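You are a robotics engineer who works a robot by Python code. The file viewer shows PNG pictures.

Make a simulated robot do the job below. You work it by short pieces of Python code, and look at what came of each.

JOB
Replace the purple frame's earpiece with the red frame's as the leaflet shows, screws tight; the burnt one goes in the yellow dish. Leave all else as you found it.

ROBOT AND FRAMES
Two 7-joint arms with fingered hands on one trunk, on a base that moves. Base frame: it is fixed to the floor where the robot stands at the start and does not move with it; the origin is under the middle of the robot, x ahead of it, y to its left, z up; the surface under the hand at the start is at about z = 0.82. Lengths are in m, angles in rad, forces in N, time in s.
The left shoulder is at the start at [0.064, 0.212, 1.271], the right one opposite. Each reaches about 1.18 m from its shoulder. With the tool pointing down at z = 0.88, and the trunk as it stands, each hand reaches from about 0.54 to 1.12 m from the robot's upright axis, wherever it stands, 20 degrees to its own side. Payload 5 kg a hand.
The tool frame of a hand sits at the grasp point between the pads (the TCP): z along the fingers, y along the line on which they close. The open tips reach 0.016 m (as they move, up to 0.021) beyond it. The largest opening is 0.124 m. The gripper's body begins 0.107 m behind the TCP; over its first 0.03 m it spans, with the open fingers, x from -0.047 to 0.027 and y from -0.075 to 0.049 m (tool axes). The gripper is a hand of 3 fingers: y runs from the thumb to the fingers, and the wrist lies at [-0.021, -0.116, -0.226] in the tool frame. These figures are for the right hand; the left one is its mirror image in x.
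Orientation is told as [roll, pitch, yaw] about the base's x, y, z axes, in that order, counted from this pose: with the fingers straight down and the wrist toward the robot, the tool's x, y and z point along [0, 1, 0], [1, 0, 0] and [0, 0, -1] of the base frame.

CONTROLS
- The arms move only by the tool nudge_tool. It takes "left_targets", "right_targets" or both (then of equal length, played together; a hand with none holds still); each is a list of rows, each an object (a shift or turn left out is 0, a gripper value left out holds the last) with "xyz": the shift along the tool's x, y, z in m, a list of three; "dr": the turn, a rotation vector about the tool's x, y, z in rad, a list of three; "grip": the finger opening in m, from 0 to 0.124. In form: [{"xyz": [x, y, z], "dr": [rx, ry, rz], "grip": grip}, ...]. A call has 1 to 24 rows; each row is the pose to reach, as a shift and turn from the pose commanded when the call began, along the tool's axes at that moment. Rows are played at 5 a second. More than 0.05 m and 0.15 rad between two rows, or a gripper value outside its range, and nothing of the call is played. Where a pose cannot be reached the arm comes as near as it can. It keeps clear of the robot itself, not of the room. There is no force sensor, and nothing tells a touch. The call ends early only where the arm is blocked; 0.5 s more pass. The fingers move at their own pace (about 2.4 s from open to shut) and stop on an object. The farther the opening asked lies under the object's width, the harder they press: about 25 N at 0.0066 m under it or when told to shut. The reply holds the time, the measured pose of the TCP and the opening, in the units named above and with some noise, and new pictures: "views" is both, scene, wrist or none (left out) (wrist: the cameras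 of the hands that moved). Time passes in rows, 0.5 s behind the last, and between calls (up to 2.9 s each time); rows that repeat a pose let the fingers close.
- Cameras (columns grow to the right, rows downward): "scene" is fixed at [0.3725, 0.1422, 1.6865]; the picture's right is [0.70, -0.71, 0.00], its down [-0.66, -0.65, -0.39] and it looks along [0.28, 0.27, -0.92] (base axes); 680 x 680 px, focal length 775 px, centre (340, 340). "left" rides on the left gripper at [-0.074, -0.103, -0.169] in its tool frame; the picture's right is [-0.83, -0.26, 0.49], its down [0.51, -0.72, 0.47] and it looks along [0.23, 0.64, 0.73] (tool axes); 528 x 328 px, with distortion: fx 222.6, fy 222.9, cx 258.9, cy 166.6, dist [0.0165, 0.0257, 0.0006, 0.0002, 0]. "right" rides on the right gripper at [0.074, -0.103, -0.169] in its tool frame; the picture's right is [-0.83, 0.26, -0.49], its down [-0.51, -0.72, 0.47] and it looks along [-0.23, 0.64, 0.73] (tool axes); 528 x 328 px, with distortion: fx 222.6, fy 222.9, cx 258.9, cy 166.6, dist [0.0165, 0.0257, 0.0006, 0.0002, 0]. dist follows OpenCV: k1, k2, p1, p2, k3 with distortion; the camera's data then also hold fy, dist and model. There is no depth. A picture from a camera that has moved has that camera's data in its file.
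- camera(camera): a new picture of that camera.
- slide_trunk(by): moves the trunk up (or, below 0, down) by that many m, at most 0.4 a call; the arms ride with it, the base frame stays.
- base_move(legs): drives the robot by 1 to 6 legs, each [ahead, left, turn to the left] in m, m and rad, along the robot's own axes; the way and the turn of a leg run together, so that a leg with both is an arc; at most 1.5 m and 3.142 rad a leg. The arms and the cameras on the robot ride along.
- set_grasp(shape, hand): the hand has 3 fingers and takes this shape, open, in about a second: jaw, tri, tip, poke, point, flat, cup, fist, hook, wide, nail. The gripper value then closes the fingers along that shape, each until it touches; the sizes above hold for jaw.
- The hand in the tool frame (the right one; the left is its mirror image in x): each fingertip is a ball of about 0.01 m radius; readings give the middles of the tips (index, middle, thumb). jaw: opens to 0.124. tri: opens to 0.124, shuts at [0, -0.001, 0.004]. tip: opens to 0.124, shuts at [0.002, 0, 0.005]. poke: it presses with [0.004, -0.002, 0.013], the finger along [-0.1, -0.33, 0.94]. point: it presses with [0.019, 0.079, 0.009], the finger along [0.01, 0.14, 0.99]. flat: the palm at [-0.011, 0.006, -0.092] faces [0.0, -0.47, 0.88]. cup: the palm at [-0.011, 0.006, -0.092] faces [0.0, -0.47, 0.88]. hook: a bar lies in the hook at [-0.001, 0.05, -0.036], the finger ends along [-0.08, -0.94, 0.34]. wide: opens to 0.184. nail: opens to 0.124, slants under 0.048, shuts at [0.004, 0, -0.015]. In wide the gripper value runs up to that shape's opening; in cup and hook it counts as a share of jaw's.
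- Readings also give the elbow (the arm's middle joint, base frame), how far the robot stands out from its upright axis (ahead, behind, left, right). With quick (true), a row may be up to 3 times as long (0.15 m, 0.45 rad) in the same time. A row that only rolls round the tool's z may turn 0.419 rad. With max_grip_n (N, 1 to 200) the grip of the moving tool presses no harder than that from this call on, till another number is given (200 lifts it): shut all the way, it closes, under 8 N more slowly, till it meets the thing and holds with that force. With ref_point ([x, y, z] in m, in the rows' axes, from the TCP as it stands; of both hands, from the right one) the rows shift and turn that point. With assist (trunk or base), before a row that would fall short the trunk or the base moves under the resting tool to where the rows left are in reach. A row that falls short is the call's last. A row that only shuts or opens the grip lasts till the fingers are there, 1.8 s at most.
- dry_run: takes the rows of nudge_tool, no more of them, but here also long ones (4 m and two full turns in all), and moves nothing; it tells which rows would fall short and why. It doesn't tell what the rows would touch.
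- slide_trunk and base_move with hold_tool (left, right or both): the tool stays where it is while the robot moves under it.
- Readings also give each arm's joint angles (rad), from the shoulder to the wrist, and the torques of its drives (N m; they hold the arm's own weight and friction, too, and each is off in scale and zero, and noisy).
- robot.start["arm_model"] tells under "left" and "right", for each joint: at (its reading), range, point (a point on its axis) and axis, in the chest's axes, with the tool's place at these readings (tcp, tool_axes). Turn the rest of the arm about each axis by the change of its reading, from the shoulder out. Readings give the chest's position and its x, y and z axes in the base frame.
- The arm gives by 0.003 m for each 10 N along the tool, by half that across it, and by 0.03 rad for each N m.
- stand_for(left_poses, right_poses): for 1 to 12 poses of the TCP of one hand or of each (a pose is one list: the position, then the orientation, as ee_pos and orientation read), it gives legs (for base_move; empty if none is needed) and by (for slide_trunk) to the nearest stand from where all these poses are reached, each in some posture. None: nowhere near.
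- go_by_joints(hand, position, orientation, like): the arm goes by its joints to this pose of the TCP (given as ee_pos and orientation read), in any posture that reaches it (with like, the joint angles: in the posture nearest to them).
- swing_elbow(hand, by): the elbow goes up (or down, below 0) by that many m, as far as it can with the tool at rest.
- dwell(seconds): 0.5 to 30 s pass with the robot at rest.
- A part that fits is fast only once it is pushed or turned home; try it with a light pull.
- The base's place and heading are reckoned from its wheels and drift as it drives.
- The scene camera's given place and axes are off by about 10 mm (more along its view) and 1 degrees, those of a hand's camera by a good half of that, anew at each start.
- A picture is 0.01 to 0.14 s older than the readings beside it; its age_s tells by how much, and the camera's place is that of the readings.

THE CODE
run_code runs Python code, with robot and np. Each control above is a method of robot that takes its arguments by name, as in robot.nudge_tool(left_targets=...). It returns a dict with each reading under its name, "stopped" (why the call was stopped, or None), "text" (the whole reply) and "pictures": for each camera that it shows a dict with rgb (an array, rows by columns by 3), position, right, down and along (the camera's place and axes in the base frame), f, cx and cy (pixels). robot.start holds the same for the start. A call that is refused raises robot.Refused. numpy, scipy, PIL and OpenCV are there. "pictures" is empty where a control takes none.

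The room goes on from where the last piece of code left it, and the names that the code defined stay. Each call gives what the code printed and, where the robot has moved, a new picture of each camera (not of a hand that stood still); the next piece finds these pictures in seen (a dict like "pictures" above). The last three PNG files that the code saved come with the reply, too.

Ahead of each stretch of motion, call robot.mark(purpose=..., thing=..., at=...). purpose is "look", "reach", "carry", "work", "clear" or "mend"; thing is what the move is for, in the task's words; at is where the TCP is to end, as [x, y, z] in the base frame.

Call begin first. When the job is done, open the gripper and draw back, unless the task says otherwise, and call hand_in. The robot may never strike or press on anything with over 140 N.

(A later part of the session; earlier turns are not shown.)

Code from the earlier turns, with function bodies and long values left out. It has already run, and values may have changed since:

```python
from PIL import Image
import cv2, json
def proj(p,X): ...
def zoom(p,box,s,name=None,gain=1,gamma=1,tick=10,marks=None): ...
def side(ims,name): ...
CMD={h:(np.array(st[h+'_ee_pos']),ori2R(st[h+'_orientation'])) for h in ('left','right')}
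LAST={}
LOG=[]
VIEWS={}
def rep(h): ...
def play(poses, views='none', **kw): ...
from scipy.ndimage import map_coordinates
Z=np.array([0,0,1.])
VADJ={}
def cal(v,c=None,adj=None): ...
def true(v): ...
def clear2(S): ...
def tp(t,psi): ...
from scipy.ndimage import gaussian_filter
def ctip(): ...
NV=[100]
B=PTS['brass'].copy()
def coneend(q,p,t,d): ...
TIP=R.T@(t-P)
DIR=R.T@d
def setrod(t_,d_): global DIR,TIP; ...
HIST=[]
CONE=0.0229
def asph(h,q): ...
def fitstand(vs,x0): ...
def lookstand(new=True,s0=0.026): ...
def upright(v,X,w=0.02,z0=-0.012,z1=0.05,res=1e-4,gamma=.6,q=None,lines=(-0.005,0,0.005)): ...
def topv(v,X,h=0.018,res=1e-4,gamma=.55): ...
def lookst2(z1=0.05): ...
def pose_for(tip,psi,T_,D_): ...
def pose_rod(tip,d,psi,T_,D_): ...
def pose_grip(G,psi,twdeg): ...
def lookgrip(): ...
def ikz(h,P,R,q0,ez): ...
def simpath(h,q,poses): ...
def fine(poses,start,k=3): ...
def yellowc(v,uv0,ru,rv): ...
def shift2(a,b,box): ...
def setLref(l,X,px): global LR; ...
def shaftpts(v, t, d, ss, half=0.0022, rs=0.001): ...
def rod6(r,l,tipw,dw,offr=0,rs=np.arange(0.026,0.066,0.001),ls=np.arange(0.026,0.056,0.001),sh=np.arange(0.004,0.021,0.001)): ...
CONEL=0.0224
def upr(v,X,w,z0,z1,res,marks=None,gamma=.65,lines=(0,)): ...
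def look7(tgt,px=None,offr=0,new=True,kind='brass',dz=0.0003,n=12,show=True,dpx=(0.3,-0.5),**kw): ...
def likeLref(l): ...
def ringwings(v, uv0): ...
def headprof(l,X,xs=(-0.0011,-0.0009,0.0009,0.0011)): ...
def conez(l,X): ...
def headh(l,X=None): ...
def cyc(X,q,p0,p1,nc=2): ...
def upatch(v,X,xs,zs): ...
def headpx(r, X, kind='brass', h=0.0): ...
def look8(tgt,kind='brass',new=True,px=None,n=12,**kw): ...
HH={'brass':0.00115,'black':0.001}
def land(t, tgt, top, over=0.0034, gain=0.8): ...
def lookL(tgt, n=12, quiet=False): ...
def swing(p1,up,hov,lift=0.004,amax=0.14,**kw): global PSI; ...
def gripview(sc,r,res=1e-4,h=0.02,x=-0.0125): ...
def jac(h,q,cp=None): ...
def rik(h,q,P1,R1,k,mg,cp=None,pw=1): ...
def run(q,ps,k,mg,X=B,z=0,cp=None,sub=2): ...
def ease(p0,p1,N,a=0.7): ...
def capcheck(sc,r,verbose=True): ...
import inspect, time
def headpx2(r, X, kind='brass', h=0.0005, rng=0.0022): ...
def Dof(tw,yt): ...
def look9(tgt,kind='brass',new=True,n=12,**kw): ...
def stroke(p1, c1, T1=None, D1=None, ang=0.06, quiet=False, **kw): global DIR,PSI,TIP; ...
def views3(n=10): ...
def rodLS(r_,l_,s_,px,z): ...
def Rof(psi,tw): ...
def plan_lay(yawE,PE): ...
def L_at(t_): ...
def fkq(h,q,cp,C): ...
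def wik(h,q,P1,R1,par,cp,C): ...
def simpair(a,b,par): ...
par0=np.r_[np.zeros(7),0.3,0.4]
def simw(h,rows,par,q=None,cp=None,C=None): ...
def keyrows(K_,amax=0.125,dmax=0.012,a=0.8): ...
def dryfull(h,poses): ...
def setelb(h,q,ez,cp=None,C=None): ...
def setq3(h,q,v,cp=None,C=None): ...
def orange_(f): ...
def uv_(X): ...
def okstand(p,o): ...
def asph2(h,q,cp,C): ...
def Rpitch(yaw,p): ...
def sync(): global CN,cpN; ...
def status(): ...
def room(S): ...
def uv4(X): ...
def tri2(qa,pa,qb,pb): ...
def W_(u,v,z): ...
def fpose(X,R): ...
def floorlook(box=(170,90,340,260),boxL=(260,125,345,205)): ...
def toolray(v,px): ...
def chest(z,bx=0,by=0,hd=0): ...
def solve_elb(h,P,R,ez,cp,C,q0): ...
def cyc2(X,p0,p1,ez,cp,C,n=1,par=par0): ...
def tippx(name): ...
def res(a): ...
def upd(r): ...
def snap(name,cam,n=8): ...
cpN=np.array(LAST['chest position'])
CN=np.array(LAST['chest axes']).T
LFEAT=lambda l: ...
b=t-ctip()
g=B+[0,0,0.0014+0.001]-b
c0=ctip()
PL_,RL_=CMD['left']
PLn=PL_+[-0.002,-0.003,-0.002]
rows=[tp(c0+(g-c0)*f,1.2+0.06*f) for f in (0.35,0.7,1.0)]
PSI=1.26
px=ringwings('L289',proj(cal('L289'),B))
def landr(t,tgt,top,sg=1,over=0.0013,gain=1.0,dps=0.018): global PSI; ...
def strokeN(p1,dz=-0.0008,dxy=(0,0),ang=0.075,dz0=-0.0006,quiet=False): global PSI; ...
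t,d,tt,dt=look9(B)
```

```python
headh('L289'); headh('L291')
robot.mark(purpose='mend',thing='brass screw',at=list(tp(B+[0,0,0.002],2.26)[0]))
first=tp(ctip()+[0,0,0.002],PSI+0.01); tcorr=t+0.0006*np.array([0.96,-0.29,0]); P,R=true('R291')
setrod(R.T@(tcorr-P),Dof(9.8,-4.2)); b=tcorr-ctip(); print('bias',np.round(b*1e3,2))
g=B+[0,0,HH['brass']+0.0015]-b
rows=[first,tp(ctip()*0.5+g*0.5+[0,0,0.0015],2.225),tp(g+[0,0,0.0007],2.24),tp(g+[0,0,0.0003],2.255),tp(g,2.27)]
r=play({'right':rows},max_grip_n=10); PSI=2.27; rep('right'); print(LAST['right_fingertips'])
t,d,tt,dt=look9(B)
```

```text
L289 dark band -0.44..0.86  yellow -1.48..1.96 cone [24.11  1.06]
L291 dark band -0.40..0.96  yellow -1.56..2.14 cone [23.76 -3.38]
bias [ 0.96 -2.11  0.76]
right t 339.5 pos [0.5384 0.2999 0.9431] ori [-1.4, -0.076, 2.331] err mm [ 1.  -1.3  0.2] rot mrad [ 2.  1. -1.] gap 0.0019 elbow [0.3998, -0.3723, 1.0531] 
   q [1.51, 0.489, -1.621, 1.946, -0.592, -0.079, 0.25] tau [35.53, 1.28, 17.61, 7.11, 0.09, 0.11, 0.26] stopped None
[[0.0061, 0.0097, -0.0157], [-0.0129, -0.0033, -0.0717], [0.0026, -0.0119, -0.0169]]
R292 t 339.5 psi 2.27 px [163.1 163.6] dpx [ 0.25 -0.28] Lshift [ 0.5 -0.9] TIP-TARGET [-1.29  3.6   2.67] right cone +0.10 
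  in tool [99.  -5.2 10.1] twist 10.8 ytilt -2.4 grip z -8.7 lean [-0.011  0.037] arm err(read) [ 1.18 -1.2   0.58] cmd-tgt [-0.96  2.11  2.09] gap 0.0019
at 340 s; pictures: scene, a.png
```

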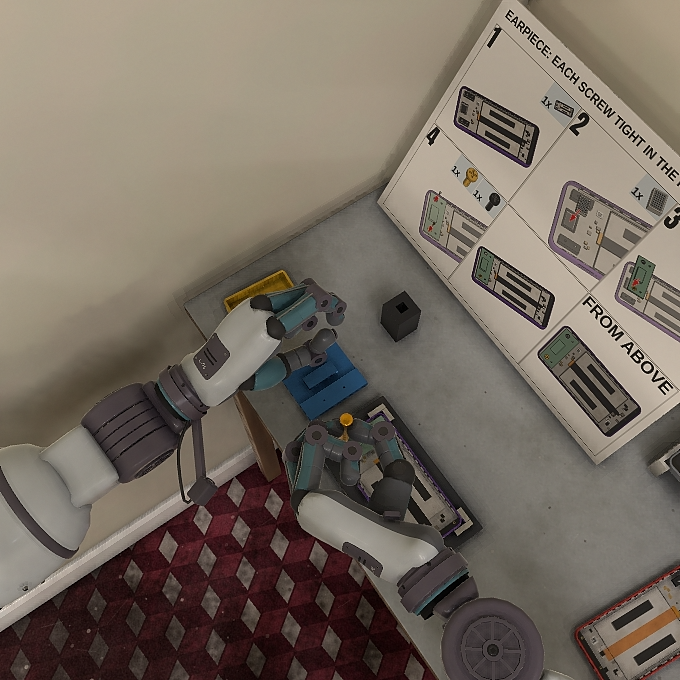

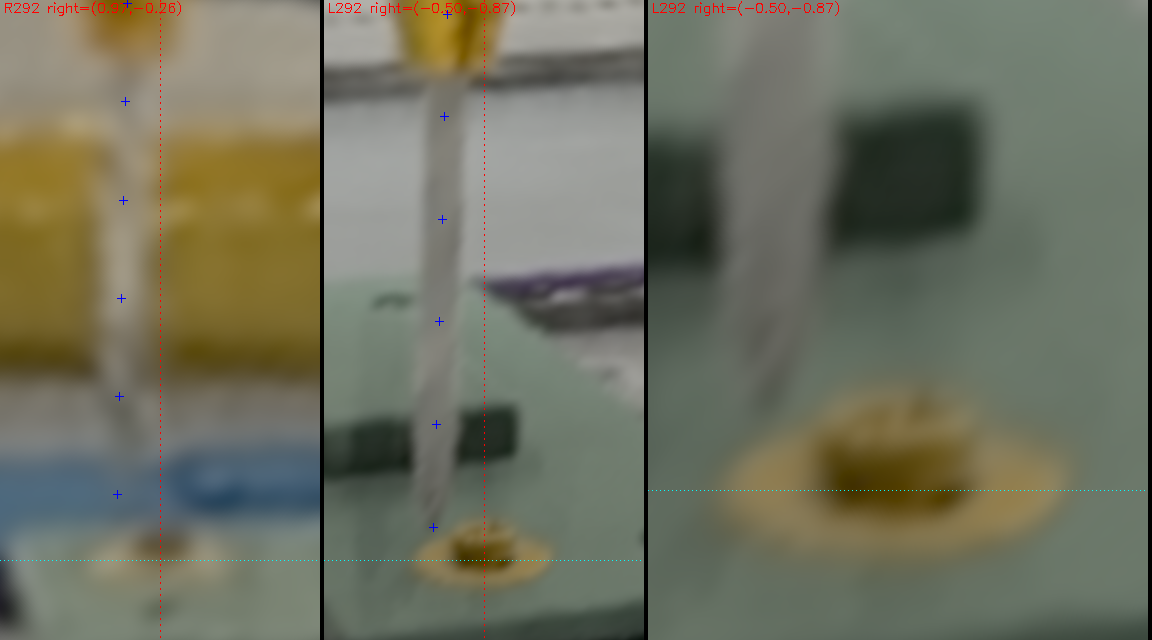

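```python
tcorr=t+0.00025*np.array([0.97,-0.26,0]); P,R=true('R292'); setrod(R.T@(tcorr-P),DIR); HH['brass']=0.0015
robot.mark(purpose='work',thing='brass screw',at=list(tp(B+[0,0,0.001],2.35)[0]))
r=landr(tcorr,B,HH['brass'],over=0.0018); rep('right')
t,d,tt,dt=look9(B)
```

```text
right t 340.7 pos [0.5388 0.2957 0.9415] ori [-1.402, -0.074, 2.402] err mm [ 0.6 -2.4  1.5] rot mrad [ 2. -1. -2.] gap 0.0018 elbow [0.393, -0.3749, 1.0483] 
   q [1.487, 0.499, -1.581, 1.915, -0.6, 0.045, 0.241] tau [33.95, 2.96, 15.44, 5.09, 0.48, 0.18, 0.52] stopped None
R293 t 340.7 psi 2.34 px [166.9 162.9] dpx [ 1.19 -0.64] Lshift [-0.8 -0.4] TIP-TARGET [-0.61 -0.65  1.48] right cone -0.00 
  in tool [98.4 -5.  10.1] twist 11.1 ytilt -2.4 grip z -9.2 lean [-0.008  0.041] arm err(read) [ 0.22 -1.89  2.35] cmd-tgt [-1.48  1.23 -1.09] gap 0.0018
at 341 s; pictures: scene, right, a.png
```

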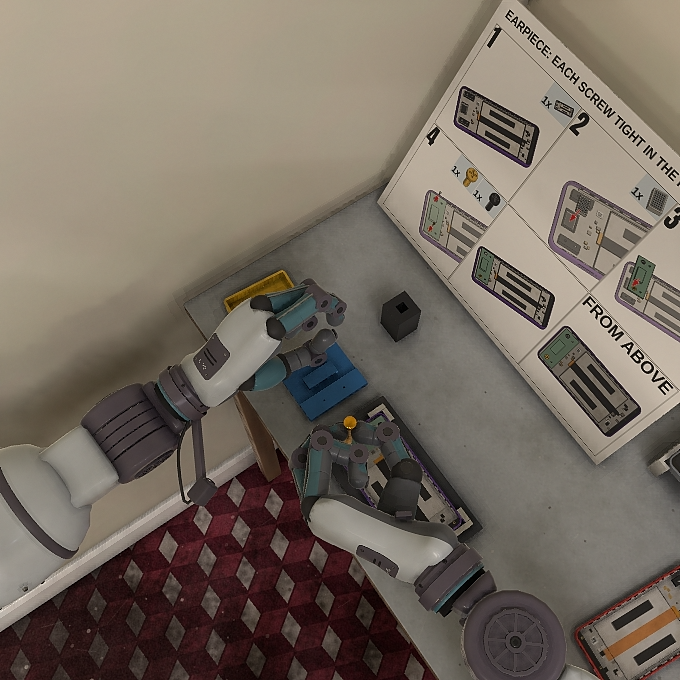

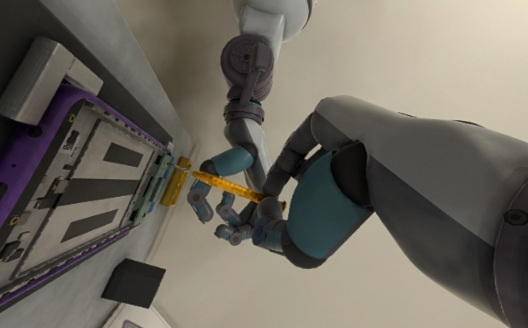

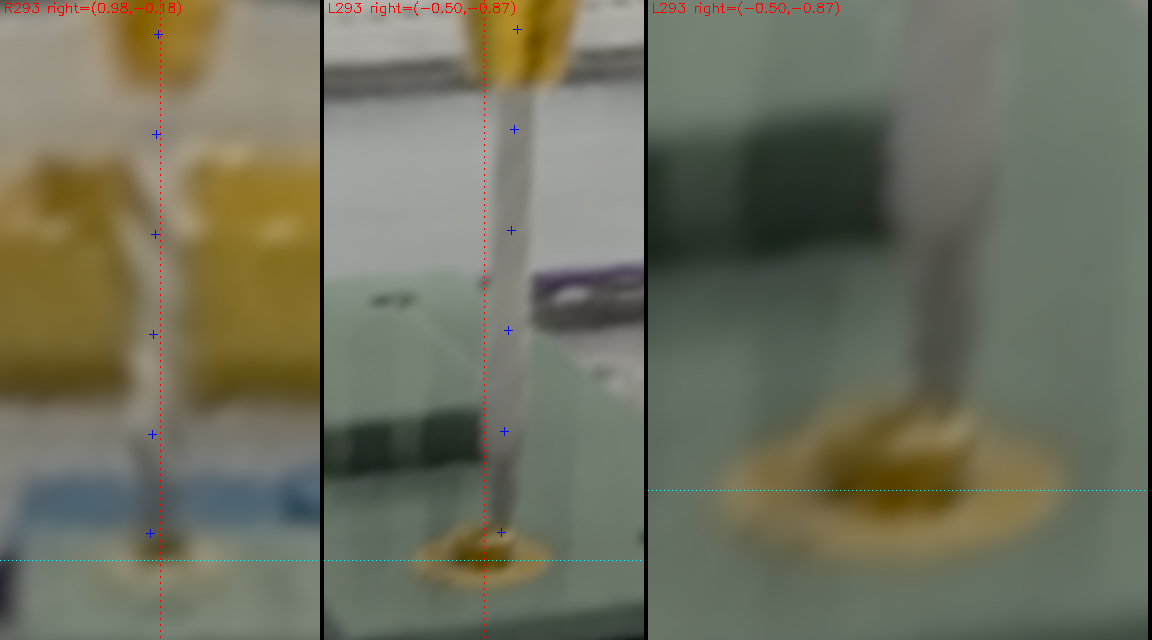

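```python
robot.mark(purpose='work',thing='brass screw',at=list(tp(ctip(),2.78)[0]))
r=stroke(2.78,ctip()+[0.0004,0.0003,-0.0004],TIP,Dof(10.4,-3.0),ang=0.06)
t,d,tt,dt=look9(B)
```

```text
right t 342.8 pos [0.5364 0.3005 0.94  ] ori [-1.391, -0.054, 2.823] err mm [ 1.5 -1.7  0.5] rot mrad [ 2.  1. -1.] gap 0.0019 elbow [0.4012, -0.3503, 1.0397] 
   q [1.464, 0.433, -1.44, 1.67, -0.602, 0.688, 0.201] tau [34.98, 1.61, 14.31, 5.51, 0.82, 0.1, 0.41] stopped None
R294 t 342.8 psi 2.78 px [167.5 162.6] dpx [ 0.05 -0.1 ] Lshift [-0.6 -0.7] TIP-TARGET [ 0.15 -0.77  1.56] right cone -0.20 
  in tool [98. -5. 10.] twist 10.6 ytilt -3.4 grip z -8.3 lean [0.006 0.004] arm err(read) [ 1.43 -2.47  1.76] cmd-tgt [-1.08  1.53 -1.49] gap 0.0019
at 343 s; pictures: scene, right, a.png
```

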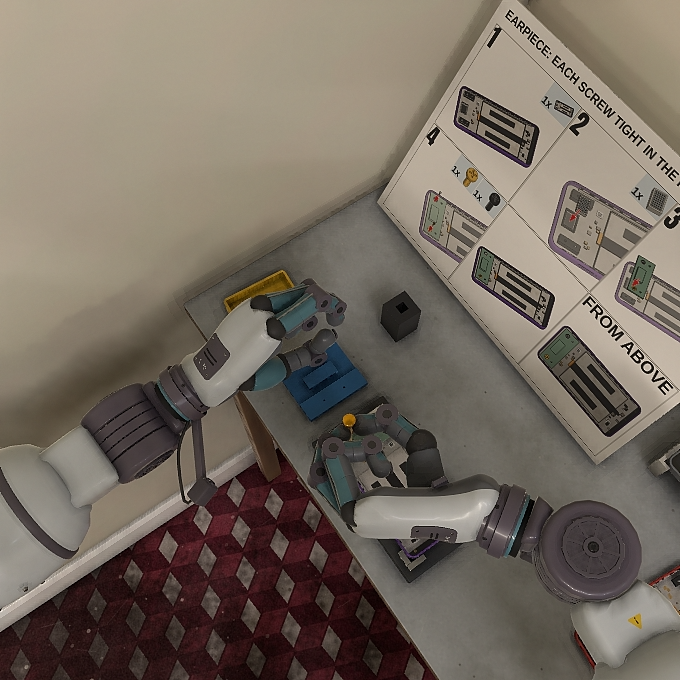

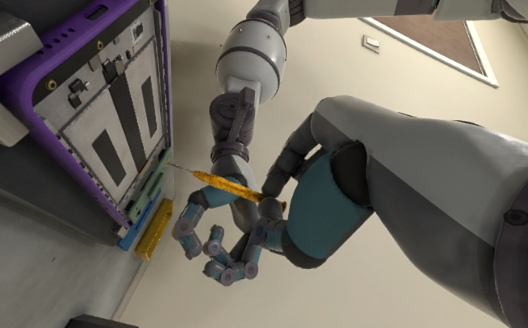

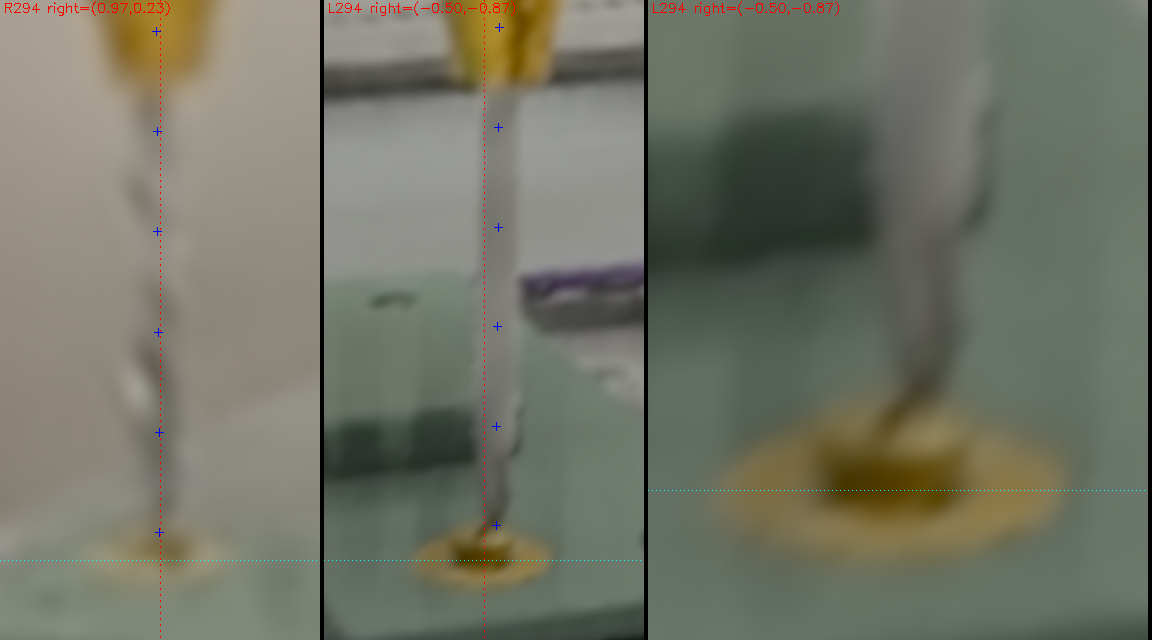

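```python
print([clear2(asph('right',x[:7])) for x in simw('right',[tp(ctip(),p) for p in (2.9,3.0,3.1,3.2,3.28)],par0)[-2:]] if False else '')
o=simw('right',[tp(ctip(),p) for p in (2.9,3.0,3.1,3.2,3.25,3.3)],par0)
for x in o[-3:]: print(clear2(asph2('right',x[:7],cpN,CN)),room(asph2('right',x[:7],cpN,CN)))
robot.mark(purpose='work',thing='brass screw',at=list(tp(ctip(),3.25)[0]))
r=stroke(3.25,ctip()+[0.0002,0.0002,-0.0003],ang=0.065)
t,d,tt,dt=look9(B)
```

```text
[0.261 0.051 0.058 0.118] [0.247 0.115 0.046 0.189 0.871]
[0.259 0.051 0.05  0.116] [0.245 0.124 0.046 0.188 0.871]
[0.256 0.051 0.043 0.115] [0.243 0.134 0.046 0.186 0.871]
right t 344.6 pos [0.5317 0.301  0.9413] ori [-1.394, -0.051, -2.988] err mm [ 0.3 -1.6  2.1] rot mrad [ 5. -1.  1.] gap 0.0019 elbow [0.4393, -0.26, 1.0604] 
   q [1.548, 0.246, -1.447, 1.3, -0.515, 1.316, 0.063] tau [41.46, -1.3, 14.4, 4.16, 0.81, 0.4, 0.49] stopped None
R295 t 344.6 psi 3.25 px [167.6 161.7] dpx [ 1.06 -0.32] Lshift [-0.5 -0.7] TIP-TARGET [ 1.38 -0.99  1.58] right cone -0.20 
  in tool [98.2 -6.   7.8] twist 8.7 ytilt -4.6 grip z -7.2 lean [ 0.031 -0.02 ] arm err(read) [ 0.72 -0.92  2.64] cmd-tgt [-0.88  1.73 -1.79] gap 0.0019
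at 345 s; pictures: scene, right, a.png
```

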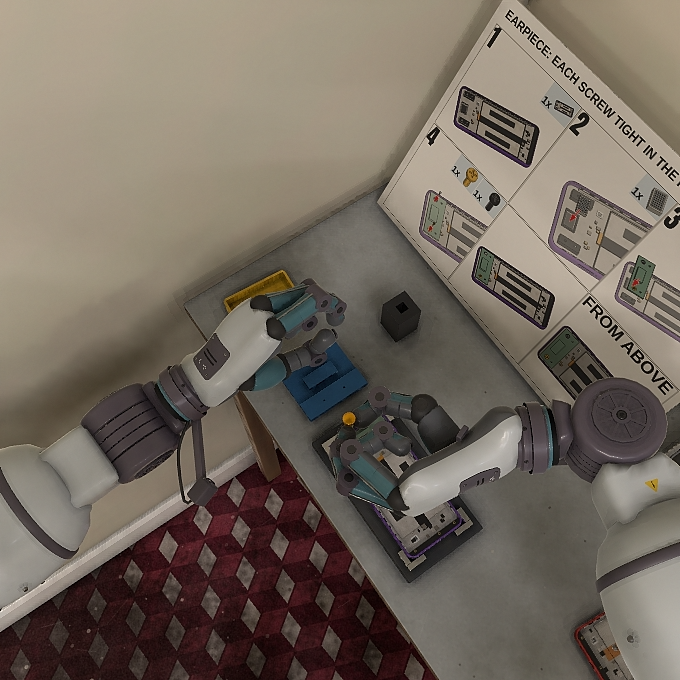

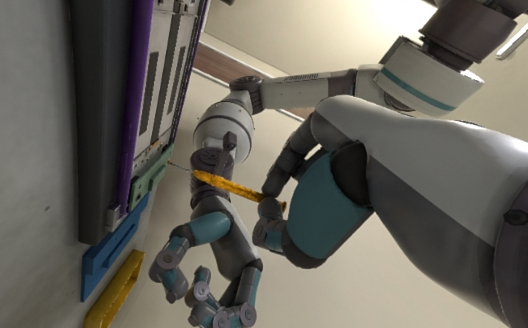

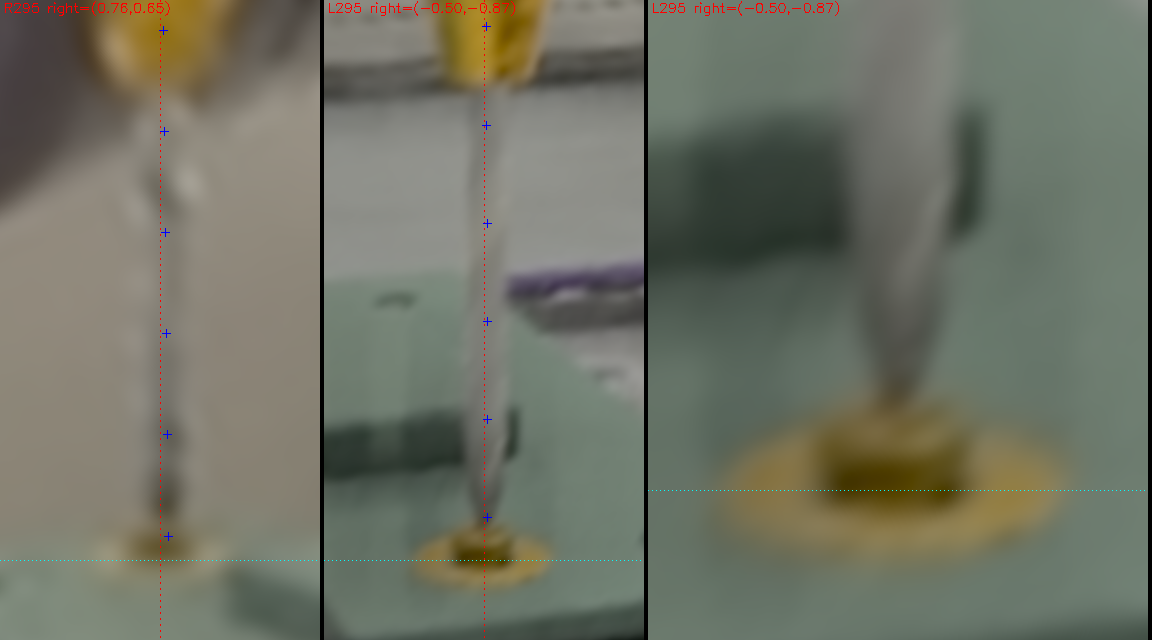

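```python
BIAS={1:np.array([0.0009,-0.0015,0.0006]),-1:np.array([0.0,0.0,0.0006])}
def back(tgt,top,p1,sg=1,lift=0.004,hov=0.0012,amax=0.14,tgt0=None):
    # lift off, swing against the working direction to p1, and come in again the working way
    global PSI
    c0=ctip(); p0=PSI; pe=p1-sg*0.05; up=tgt+[0,0,top+lift]; g=tgt+[0,0,top+hov]-BIAS[sg]
    N=int(np.ceil(abs(pe-p0)/amax))+2; i=np.arange(1,N+1); w=np.minimum(1,np.minimum(i/2.2,(N+1-i)/2.2)); f=np.cumsum(w)/w.sum()
    s0=c0+[0,0,0.0045]; rows=[(s0,p0)]+[(s0+(up-s0)*min(1,x*(3 if tgt0 is None else 1.15))+([0,0,0.004*np.sin(np.pi*x)] if tgt0 is not None else 0),p0+(pe-p0)*x) for x in f]+[(g+[0,0,0.0012],pe+sg*0.022),(g,p1)]
    assert len(rows)<=24,len(rows)
    r=play({'right':[tp(*x) for x in rows]}); PSI=p1; return r
def brief(): print('  q',LAST['right_joint angles'],'el',LAST['right_elbow'],'tau5 %.2f'%LAST['right_joint torques'][4],LAST['stopped'])
setrod([0.0984,-0.0052,0.0098],Dof(10.5,-3.0))
robot.mark(purpose='work',thing='brass screw',at=list(tp(B+[0,0,0.003],1.17)[0]))
r=back(B,HH['brass'],1.17); brief()
t,d,tt,dt=look9(B); headh('L%d'%(NV[0]+100))
```

```text
q [1.433, 0.058, -1.721, 1.929, -0.483, -1.611, 0.112] el [0.412, -0.1714, 1.0009] tau5 -1.69 None
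R296 t 349.4 psi 1.17 px [165.7 161.9] dpx [0.06 0.15] Lshift [-0.3 -1.2] TIP-TARGET [ 6.1  -2.57  2.03] right cone +0.50 
  in tool [97.7 -5.5 16.6] twist 14.6 ytilt -3.0 grip z -8.9 lean [ 0.067 -0.028] arm err(read) [ 0.64 -1.57  0.35] cmd-tgt [-0.9  1.5  2.1] gap 0.0001
L296 dark band -0.40..0.90  yellow -1.46..1.98 cone [25.31 -0.46]
at 349 s; pictures: scene, right, a.png
```

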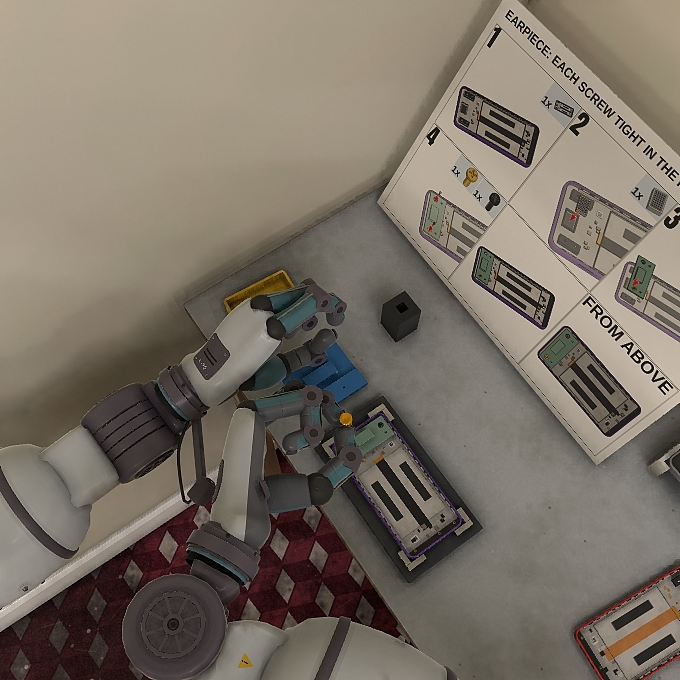

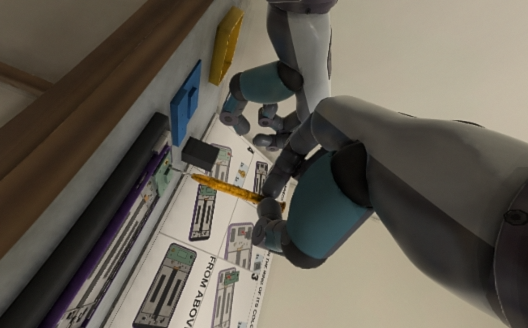

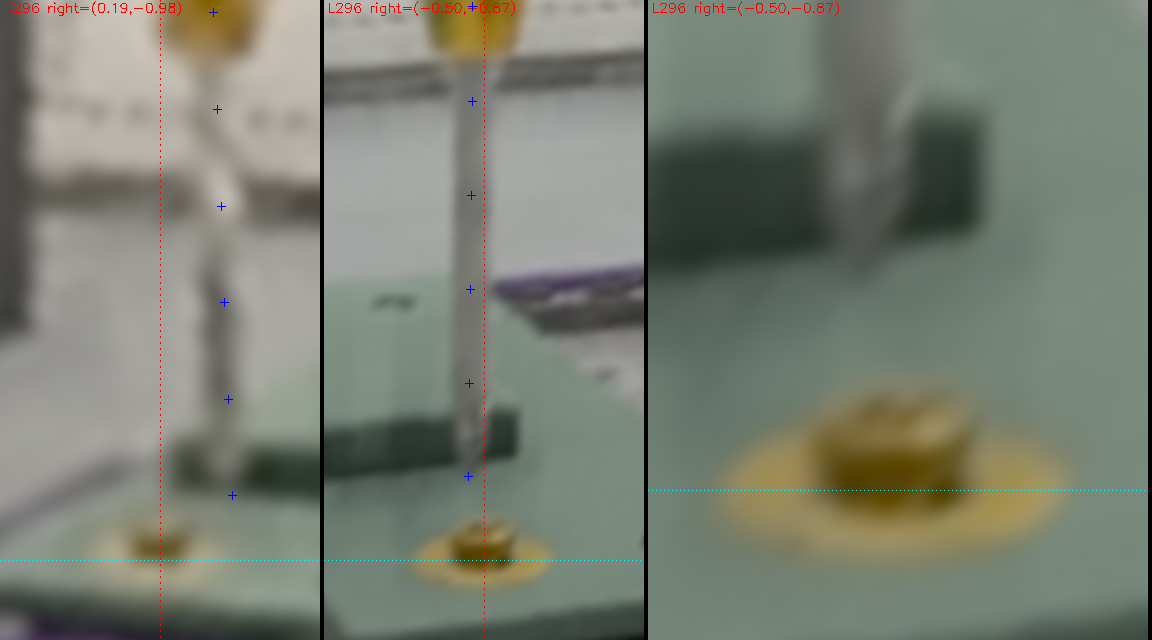

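```python
ims=[zoom(VIEWS[v],b,6,gamma=.55,tick=10) for v,b in (('L290',(325,30,425,130)),('L296',(325,30,425,130)))]
ims2=[zoom(VIEWS[v],(235,165,310,230),8,gamma=.55,tick=10) for v in ('R294','R296')]
side(ims,'a.png'); side(ims2,'b.png')
for x in LOG[-7:]: print(x['t'],x['right_finger_gap'],x['right_fingertips'])
```

```text
334.1 0.0024 [[0.0061, 0.0097, -0.0157], [-0.0129, -0.0033, -0.0717], [0.003, -0.0124, -0.0171]]
338.1 0.0024 [[0.0061, 0.0097, -0.0157], [-0.0129, -0.0033, -0.0717], [0.003, -0.0124, -0.0171]]
339.5 0.0019 [[0.0061, 0.0097, -0.0157], [-0.0129, -0.0033, -0.0717], [0.0026, -0.0119, -0.0169]]
340.7 0.0018 [[0.0061, 0.0097, -0.0157], [-0.0129, -0.0033, -0.0717], [0.0026, -0.0119, -0.0169]]
342.8 0.0019 [[0.0061, 0.0097, -0.0157], [-0.0129, -0.0033, -0.0717], [0.0026, -0.0119, -0.0169]]
344.6 0.0019 [[0.0061, 0.0097, -0.0157], [-0.0129, -0.0033, -0.0717], [0.0026, -0.0119, -0.0169]]
349.4 0.0001 [[0.0061, 0.0092, -0.014], [-0.0129, -0.0033, -0.0717], [0.0031, -0.013, -0.0155]]
at 349 s; pictures: a.png, b.png
```

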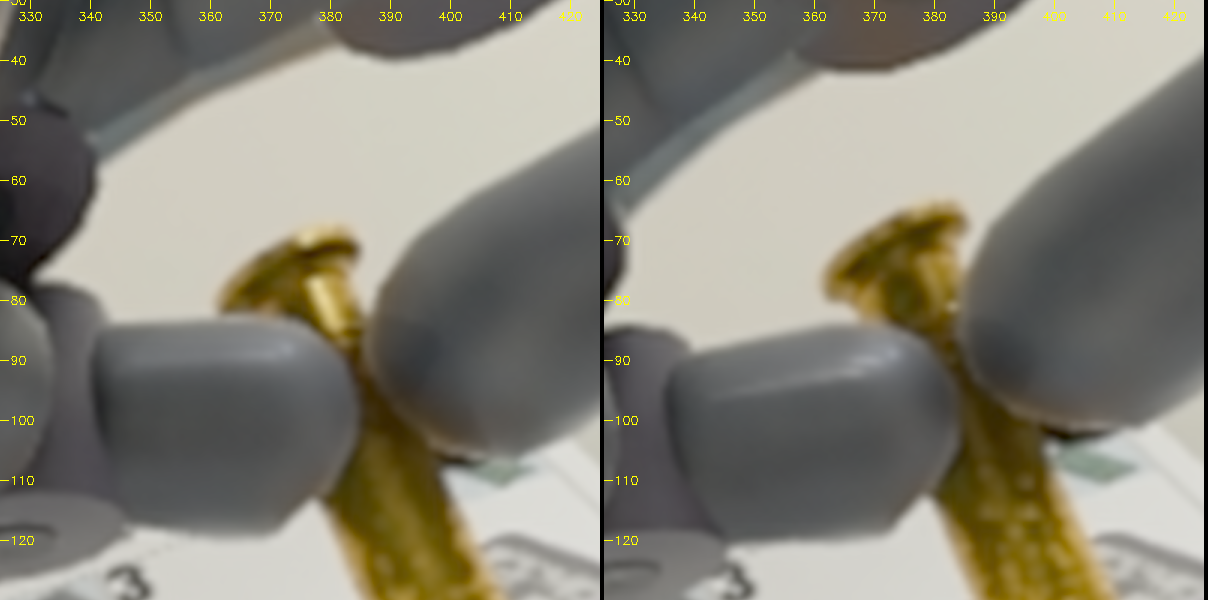

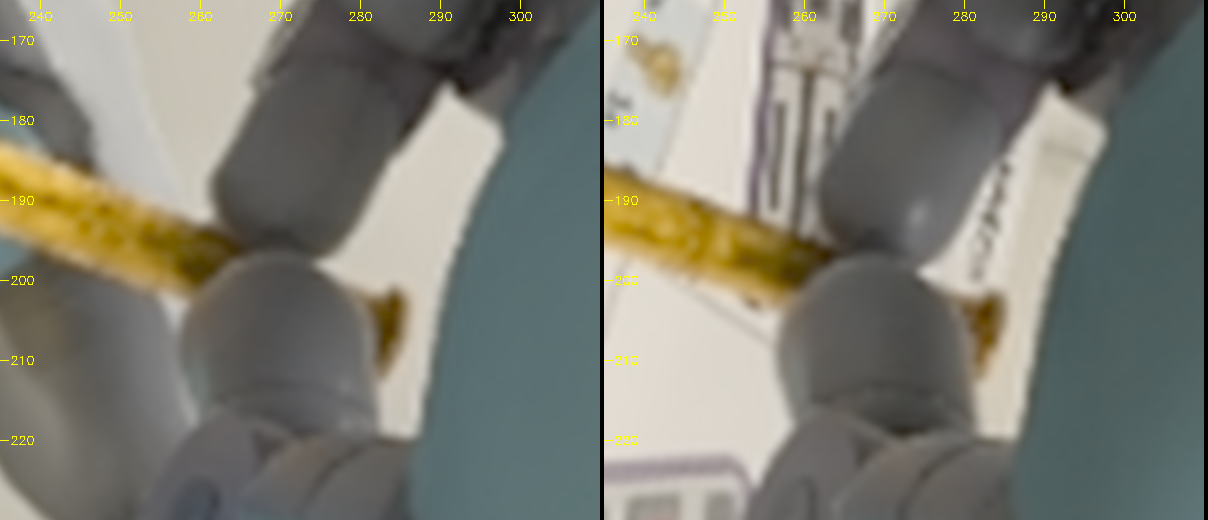

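```python
robot.mark(purpose='work',thing='brass screw',at=list(tp(B+[0,0,0.003],1.22)[0]))
c0=ctip(); T0=TIP.copy(); D0=DIR.copy(); setrod(tt,DIR); b=t-ctip(); g=B+[0,0,HH['brass']+0.001]-b; c1=ctip(); rows=[]
for f in (0.25,0.55,0.85,1.0):
    setrod(tt,D0+(Dof(13,-3)-D0)*f); rows.append(tp(c1+(g-c1)*f+[0,0,0.0008*np.sin(np.pi*f)],1.17+0.05*f))
r=play({'right':rows}); PSI=1.22; brief()
t,d,tt,dt=look9(B)
```

```text
q [1.442, 0.082, -1.714, 1.958, -0.443, -1.562, 0.131] el [0.4188, -0.1819, 1.0013] tau5 -1.60 None
R297 t 350.4 psi 1.22 px [164.  166.5] dpx [-0.2   0.17] Lshift [-0.1 -1.4] TIP-TARGET [0.38 0.87 3.01] right cone +0.20 
  in tool [97.6 -5.5 16.3] twist 14.2 ytilt -2.9 grip z -8.4 lean [ 0.025 -0.002] arm err(read) [ 1.24 -0.86  0.5 ] cmd-tgt [-0.67  1.46  1.95] gap 0.0001
at 350 s; pictures: scene, a.png
```

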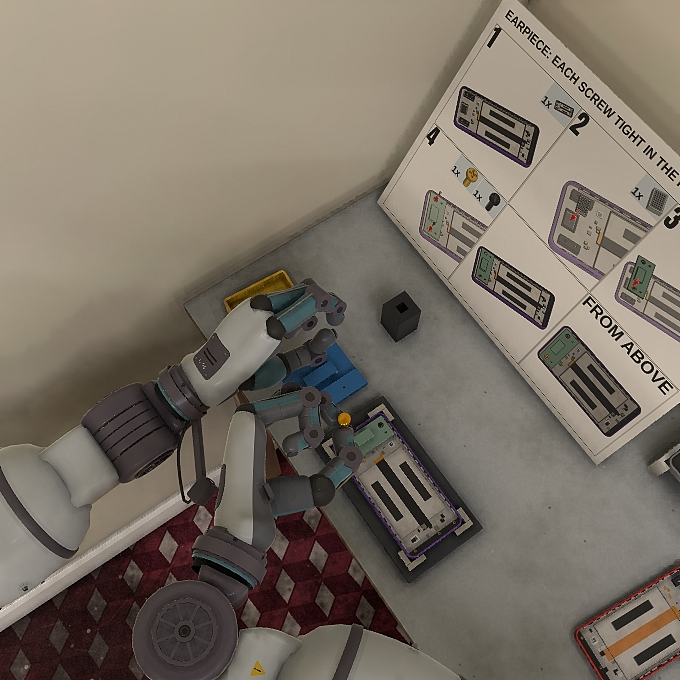

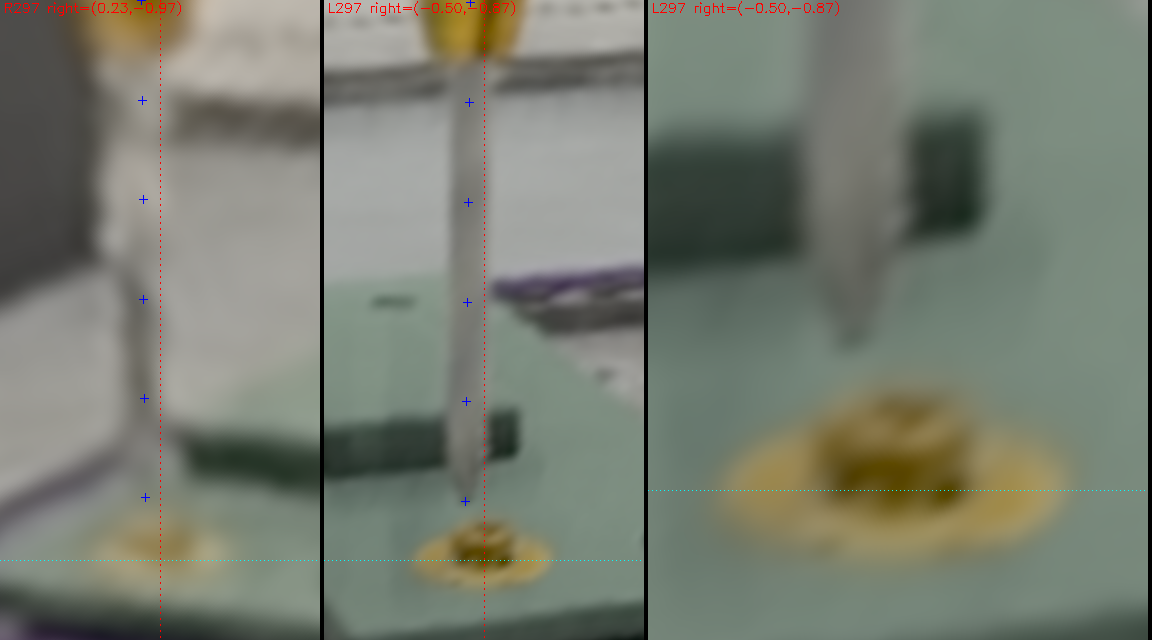

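```python
import io,contextlib
STRIP=[]; TURN={'brass':0.0,'black':0.0}
def mq(tgt,kind,tag=''):
    with contextlib.redirect_stdout(io.StringIO()): t,d,tt,dt=look9(tgt,kind,show=False,n=8)
    k=NV[0]+100; e=(t-tgt)*1e3
    print('%s %d t%.0f psi %.2f tip'%(tag,k,LAST['t'],PSI),np.round(e,1),'tool',np.round(tt*1e3,1),'tw %.0f yt %.0f'%(np.degrees(np.arcsin(dt[2])),np.degrees(np.arcsin(dt[1]))),'bias',np.round((t-ctip())*1e3,1),'gap',LAST['right_finger_gap'],'el %.2f'%LAST['right_elbow'][2])
    im=np.vstack([upr('R%d'%k,tgt,0.004,-0.002,0.008,5e-5,[t]),upr('L%d'%k,tgt,0.004,-0.002,0.008,5e-5,[t],lines=())]); im[:14]=0; im[200:214]=0; cv2.putText(im,'%d %s'%(k,tag),(2,11),0,.4,(255,255,0),1); STRIP.append(im)
    return t,d,tt,dt
def showstrip(n=10):
    S=STRIP[-n:]
    if len(S)<=10: side(S,'a.png')
    else:
        S=S+[S[0]*0]*(-len(S)%10); Image.fromarray(np.vstack([np.hstack(S[i:i+10]) for i in range(0,len(S),10)])).save('a.png')
    STRIP.clear()
def sane(tt,dt,t,tgt):
    return 0.080<tt[0]<0.105 and abs(np.degrees(np.arcsin(dt[2]))-11)<8 and abs(np.degrees(np.arcsin(dt[1]))+3)<6 and np.linalg.norm((t-tgt)[:2])<0.012 and not LAST['stopped']
def hoverto(t,tt,dt,tgt,top,sg,pressed=False):
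    global PSI
    rows=[]; D0=DIR.copy(); lift=max(0,tgt[2]+top+0.0009-t[2])+(0.002 if pressed else 0)
    if lift>0.0006: PSI+=sg*0.012; rows.append(tp(ctip()+[0,0,lift],PSI))
    setrod(tt,DIR); c1=ctip(); b=t-c1
    if pressed: b[2]=BIAS[sg][2]
    g=tgt+[0,0,top+0.001]-b; c1=c1+[0,0,lift]; D1=D0*0.3+dt*0.7; fs=(0.6,1.0) if np.linalg.norm(g-c1)<0.003 else (0.3,0.7,1.0)
    for f in fs:
        setrod(tt,D0+(D1-D0)*f); PSI+=sg*0.016; rows.append(tp(c1+(g-c1)*f+[0,0,0.0005*np.sin(np.pi*f)],PSI))
    return play({'right':rows})
def seat(m,tgt,kind,sg,over=0.0017,tol=1.15e-3):
    top=HH[kind]; pressed=m[4] if len(m)>4 else False; t,d,tt,dt=m[:4]
    for it in range(6):
        if not sane(tt,dt,t,tgt): print('NOT SANE'); return None
        lat=np.linalg.norm((t-tgt)[:2]); h=t[2]-tgt[2]-top
        if pressed and lat<tol and abs(h)<0.0007: return t,d,tt,dt
        if pressed or lat>0.0022 or h>0.003 or h<0.0001:
            hoverto(t,tt,dt,tgt,top,sg,pressed and h<0.0005); pressed=False; t,d,tt,dt=mq(tgt,kind,'hover')
        else:
            c=ctip(); setrod(tt*0.6+TIP*0.4,DIR); landr(t,tgt,top,sg,over); pressed=True; t,d,tt,dt=mq(tgt,kind,'land')
    print('NO SEAT'); return None
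def elbowfix(tgt,p1,sg):
    q=np.array(LAST['right_joint angles']); cp=np.array(LAST['chest position']); C=np.array(LAST['chest axes']).T; ps=np.linspace(PSI,p1,29)[1:]; e0=fkq('right',q,cp,C)[2][3][2]
    def sc(q): o=simw('right',[tp(ctip(),p) for p in ps],par0,q,cp,C); mn=np.min([room(asph2('right',x[:7],cp,C)) for x in o[::3]],0); return np.abs(np.diff(o[:,:7],axis=0)).max(),min(mn[1:3])
    s,c=sc(q); print('  stroke model: step %.2f clear %.3f'%(s,c))
    if s<0.155 and c>0.015: return 0
    best=min([((lambda s,c:s+3*max(0,0.03-c)+0.1*abs(dz))(*sc(setelb('right',q,e0+dz,cp,C))),dz) for dz in (-0.08,-0.06,-0.04,-0.02,0.02,0.04)]); return best[1]
def turn(m,tgt,kind,sg,p1,feed=-0.0004,mid=True,over=0.0017):
    m=seat(m,tgt,kind,sg,over)
    if m is None: return None
    for pe in ([(PSI+p1)/2,p1] if mid and abs(p1-PSI)>1.2 else [p1]):
        p0=PSI; t=m[0]; e=(tgt-t)*0.5; stroke(pe,ctip()+[e[0],e[1],feed*abs(pe-p0)],ang=0.075 if mid else 0.1,quiet=True); m=mq(tgt,kind,'turn'); t=m[0]
        n=np.cross(Z,tgt-cal(LR)['position']); n/=np.linalg.norm(n); lat=np.linalg.norm((t-tgt)[:2]) if PSI<2.95 else abs((t-tgt)@n)
        on=lat<0.0018 and t[2]-tgt[2]>HH[kind]-0.0007
        TURN[kind]+=(pe-p0)*(1 if on else 0.5)
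        if not on and pe!=p1:
            m=seat(m+(True,),tgt,kind,sg,over)
            if m is None: return None
    return m
robot.mark(purpose='work',thing='brass screw',at=list(tp(B+[0,0,0.0015],3.25)[0]))
print('elbow fix',elbowfix(B,3.25,1))
m=turn((t,d,tt,dt),B,'brass',1,3.25); showstrip(); print(TURN)
```

```text
stroke model: step 0.12 clear 0.058
elbow fix 0
land 298 t352 psi 1.29 tip [ 0.3 -1.5  1.1] tool [97.1 -5.7 17.8] tw 15 yt -3 bias [ 1.5 -2.1  2.3] gap 0.0 el 1.01
hover 299 t353 psi 1.34 tip [1.5 0.4 2.2] tool [96.9 -4.6 19. ] tw 15 yt -3 bias [ 1.7 -1.1  0.3] gap 0.0 el 1.02
land 300 t354 psi 1.41 tip [-0.1  0.7  1.6] tool [96.8 -5.1 18.6] tw 15 yt -3 bias [ 0.8 -0.9  2.1] gap 0.0 el 1.02
turn 301 t357 psi 2.33 tip [-0.   0.8  1.7] tool [96.  -3.1 19.4] tw 15 yt -1 bias [ 0.9 -0.5  2.6] gap 0.0001 el 1.10
turn 302 t360 psi 3.25 tip [ 1.6 -0.6  1.7] tool [95.1 -6.2 17.5] tw 12 yt -6 bias [ 2.4 -1.5  3. ] gap 0.0001 el 1.10
{'brass': 1.8419999999999999, 'black': 0.0}
at 360 s; pictures: scene, right, a.png
```

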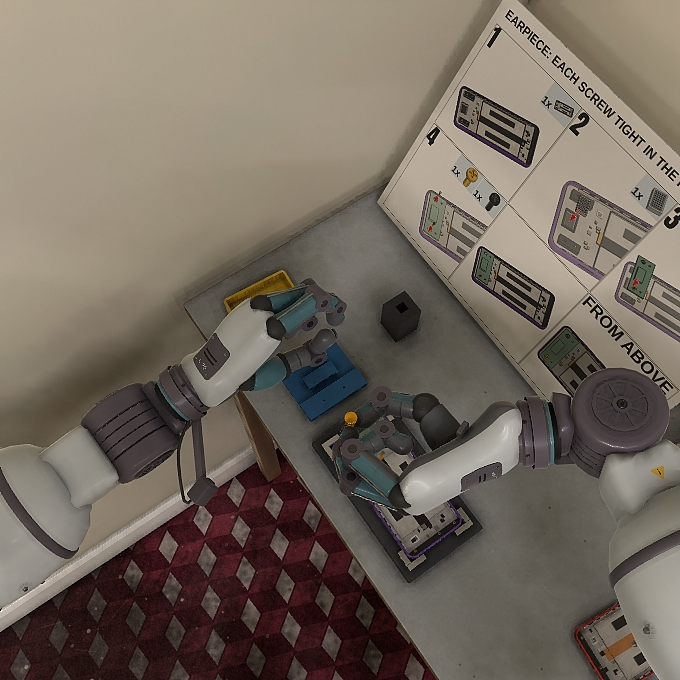

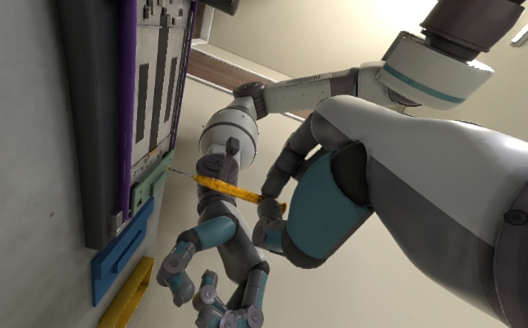

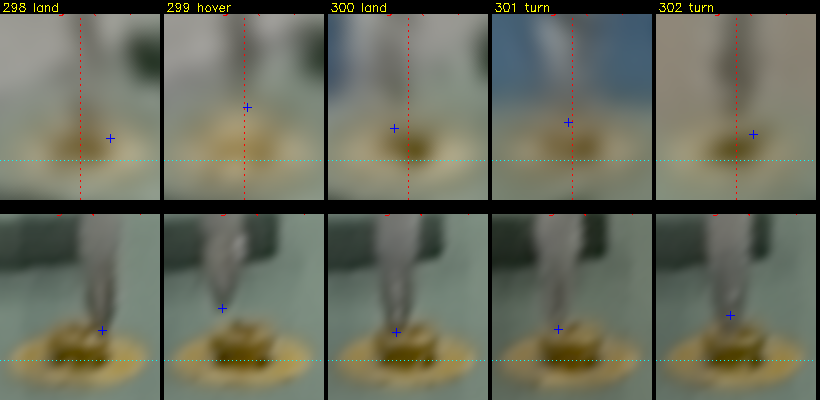

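```python
def shaftR(v,t,d,ss=np.arange(0.004,0.0205,0.0005),rng=0.0022):
    q=cal(v); n=np.cross(-d,t-q['position']); n/=np.linalg.norm(n); f=VIEWS[v]['fl']; x=np.arange(-0.006,0.00601,0.0001)
    uv=proj(q,t-ss[:,None,None]*d+x[None,:,None]*n); C=np.stack([map_coordinates(f[...,c],[uv[...,1],uv[...,0]],order=3,mode='nearest') for c in range(3)],-1); C=np.log(np.clip(C,0,None)+15)
    sc=[]; xs=np.arange(-rng,rng+1e-6,0.0001); k=21
    for x0 in xs:
        i=int(round((x0+0.006)/1e-4)); Lb,Rb=C[:,i-k],C[:,i+k]; w=np.linspace(0,1,2*k+1)[None,:,None]; D=C[:,i-k:i+k+1]-(Lb[:,None]*(1-w)+Rb[:,None]*w)
        e=np.sqrt((D**2).sum(2)); inn=e[:,k-9:k+10].mean(1); out=(np.linalg.norm(C[:,i-k-8]-Lb,axis=1)+np.linalg.norm(C[:,i+k+8]-Rb,axis=1))/2+0.35*np.linalg.norm(Lb-Rb,axis=1)
        sc.append(np.mean(np.clip(inn-out,0,None)/(0.12+inn)))
    sc=gaussian_filter(np.array(sc),2); w=np.clip(sc-0.6*sc.max(),0,None); return (w*xs).sum()/w.sum(),sc.max(),n
ims=[]
for h in HIST[-15:]:
    r_=h[1]; P,R=true(r_); t_=B+h[5]; d_=R@h[4]; m_,s_,n_=shaftR(r_,t_,d_); print(r_,'%.2f %.2f'%(m_*1e3,s_))
    im=upr(r_,B*[0,0,1]+t_*[1,1,0],0.004,-0.001,0.027,7e-5,[t_-s*d_+m_*n_ for s in (0.002,0.008,0.014,0.02)],lines=()); ims.append(im)
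side(ims,'a.png')
```

```text
R288 -1.52 0.20
R289 -0.02 0.70
R290 -0.07 0.80
R291 -0.35 0.36
R292 -0.21 0.46
R293 -0.20 0.46
R294 0.17 0.51
R295 0.01 0.47
R296 0.31 0.64
R297 0.22 0.38
R298 0.79 0.57
R299 0.25 0.60
R300 0.01 0.49
R301 0.13 0.56
R302 0.54 0.55
at 360 s; pictures: a.png
```

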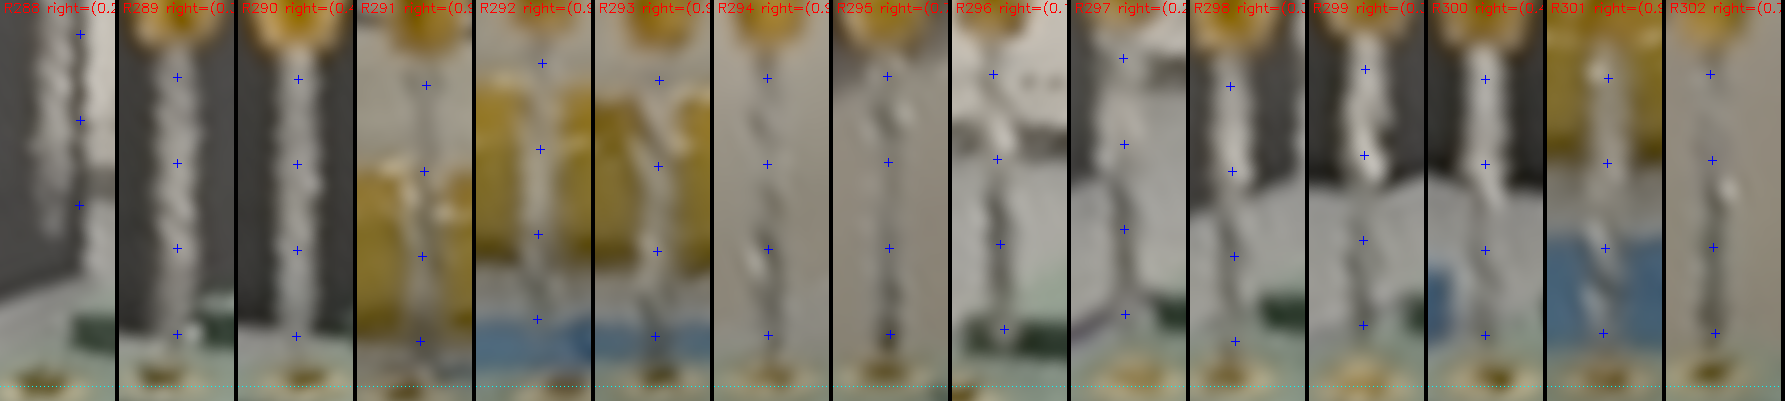

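```python
_rod6=globals().get('_rod6',rod6)
def rod6(r,l,tipw,dw,offr=0,**kw):
    t,d=_rod6(r,l,tipw,dw,offr,**kw); m_,s_,n_=shaftR(r,t,d)
    if s_>0.33 and abs(m_)<0.0014:
        # slide the line within the left camera's plane so that it meets the shaft seen on the right
        ql=cal(l); v_=t-ql['position']; v_-=d*(v_@d); v_/=np.linalg.norm(v_); k_=v_@n_
        if abs(k_)>0.3:
            top_=t-0.075*d; mid=t-0.012*d+v_*m_/k_; d=(mid-top_)/np.linalg.norm(mid-top_); t=mid+0.012*d; t=t-(coneend(ql,VIEWS[l],t,d)-CONEL)*d
    return t,d
def look9(tgt,kind='brass',new=True,n=12,**kw):
    if new: NV[0]+=1; snap('R%d'%(NV[0]+100),'right',n); snap('L%d'%(NV[0]+100),'left',n)
    r='R%d'%(NV[0]+100); VADJ[r]=np.zeros(6); p2=headpx2(r,tgt,kind)[0]; p1=headpx(r,tgt,kind)
    return look8(tgt,kind,new=False,px=(p1+p2)/2 if np.linalg.norm(p1-p2)<1.3 else p2,**kw)
def cycles(n,tgt,kind,sg,p0,p1,**kw):
    for i in range(n):
        robot.mark(purpose='work',thing=kind+' screw',at=list(tp(tgt+[0,0,0.003],p0)[0]))
        r=back(tgt,HH[kind],p0,sg)
        if r['stopped']: return None
        m=mq(tgt,kind,'back')
        if kind=='brass': headh('L%d'%(NV[0]+100))
        if not sane(m[2],m[3],m[0],tgt): print('NOT SANE'); return None
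        dz=elbowfix(tgt,p1,sg)
        if dz: upd(robot.swing_elbow(hand='right',by=dz)); m=mq(tgt,kind,'elbow')
        robot.mark(purpose='work',thing=kind+' screw',at=list(tp(tgt+[0,0,0.0015],p1)[0]))
        m=turn(m,tgt,kind,sg,p1,**kw)
        if m is None: return None
        # keep the assumed length of the driver up to date
        setrod([m[2][0]+0.0004,TIP[1],TIP[2]],DIR)
    return m
BIAS[1]=np.array([0.0012,-0.0012,0.0005]); HH['brass']=0.0016; setrod([0.0958,TIP[1],TIP[2]],DIR)
m=cycles(2,B,'brass',1,1.17,3.25,feed=-0.00025); showstrip(20); print(TURN)
```

```text
back 303 t365 psi 1.17 tip [ 9.4 -2.6  3.2] tool [93.  -3.7 26.5] tw 20 yt -2 bias [10.6 -3.8  0.9] gap 0.0005 el 1.01
L303 dark band -0.40..1.06  yellow -1.50..2.10 cone [26.72 -1.04]
NOT SANE
{'brass': 1.8419999999999999, 'black': 0.0}
at 365 s; pictures: scene, right, a.png
```

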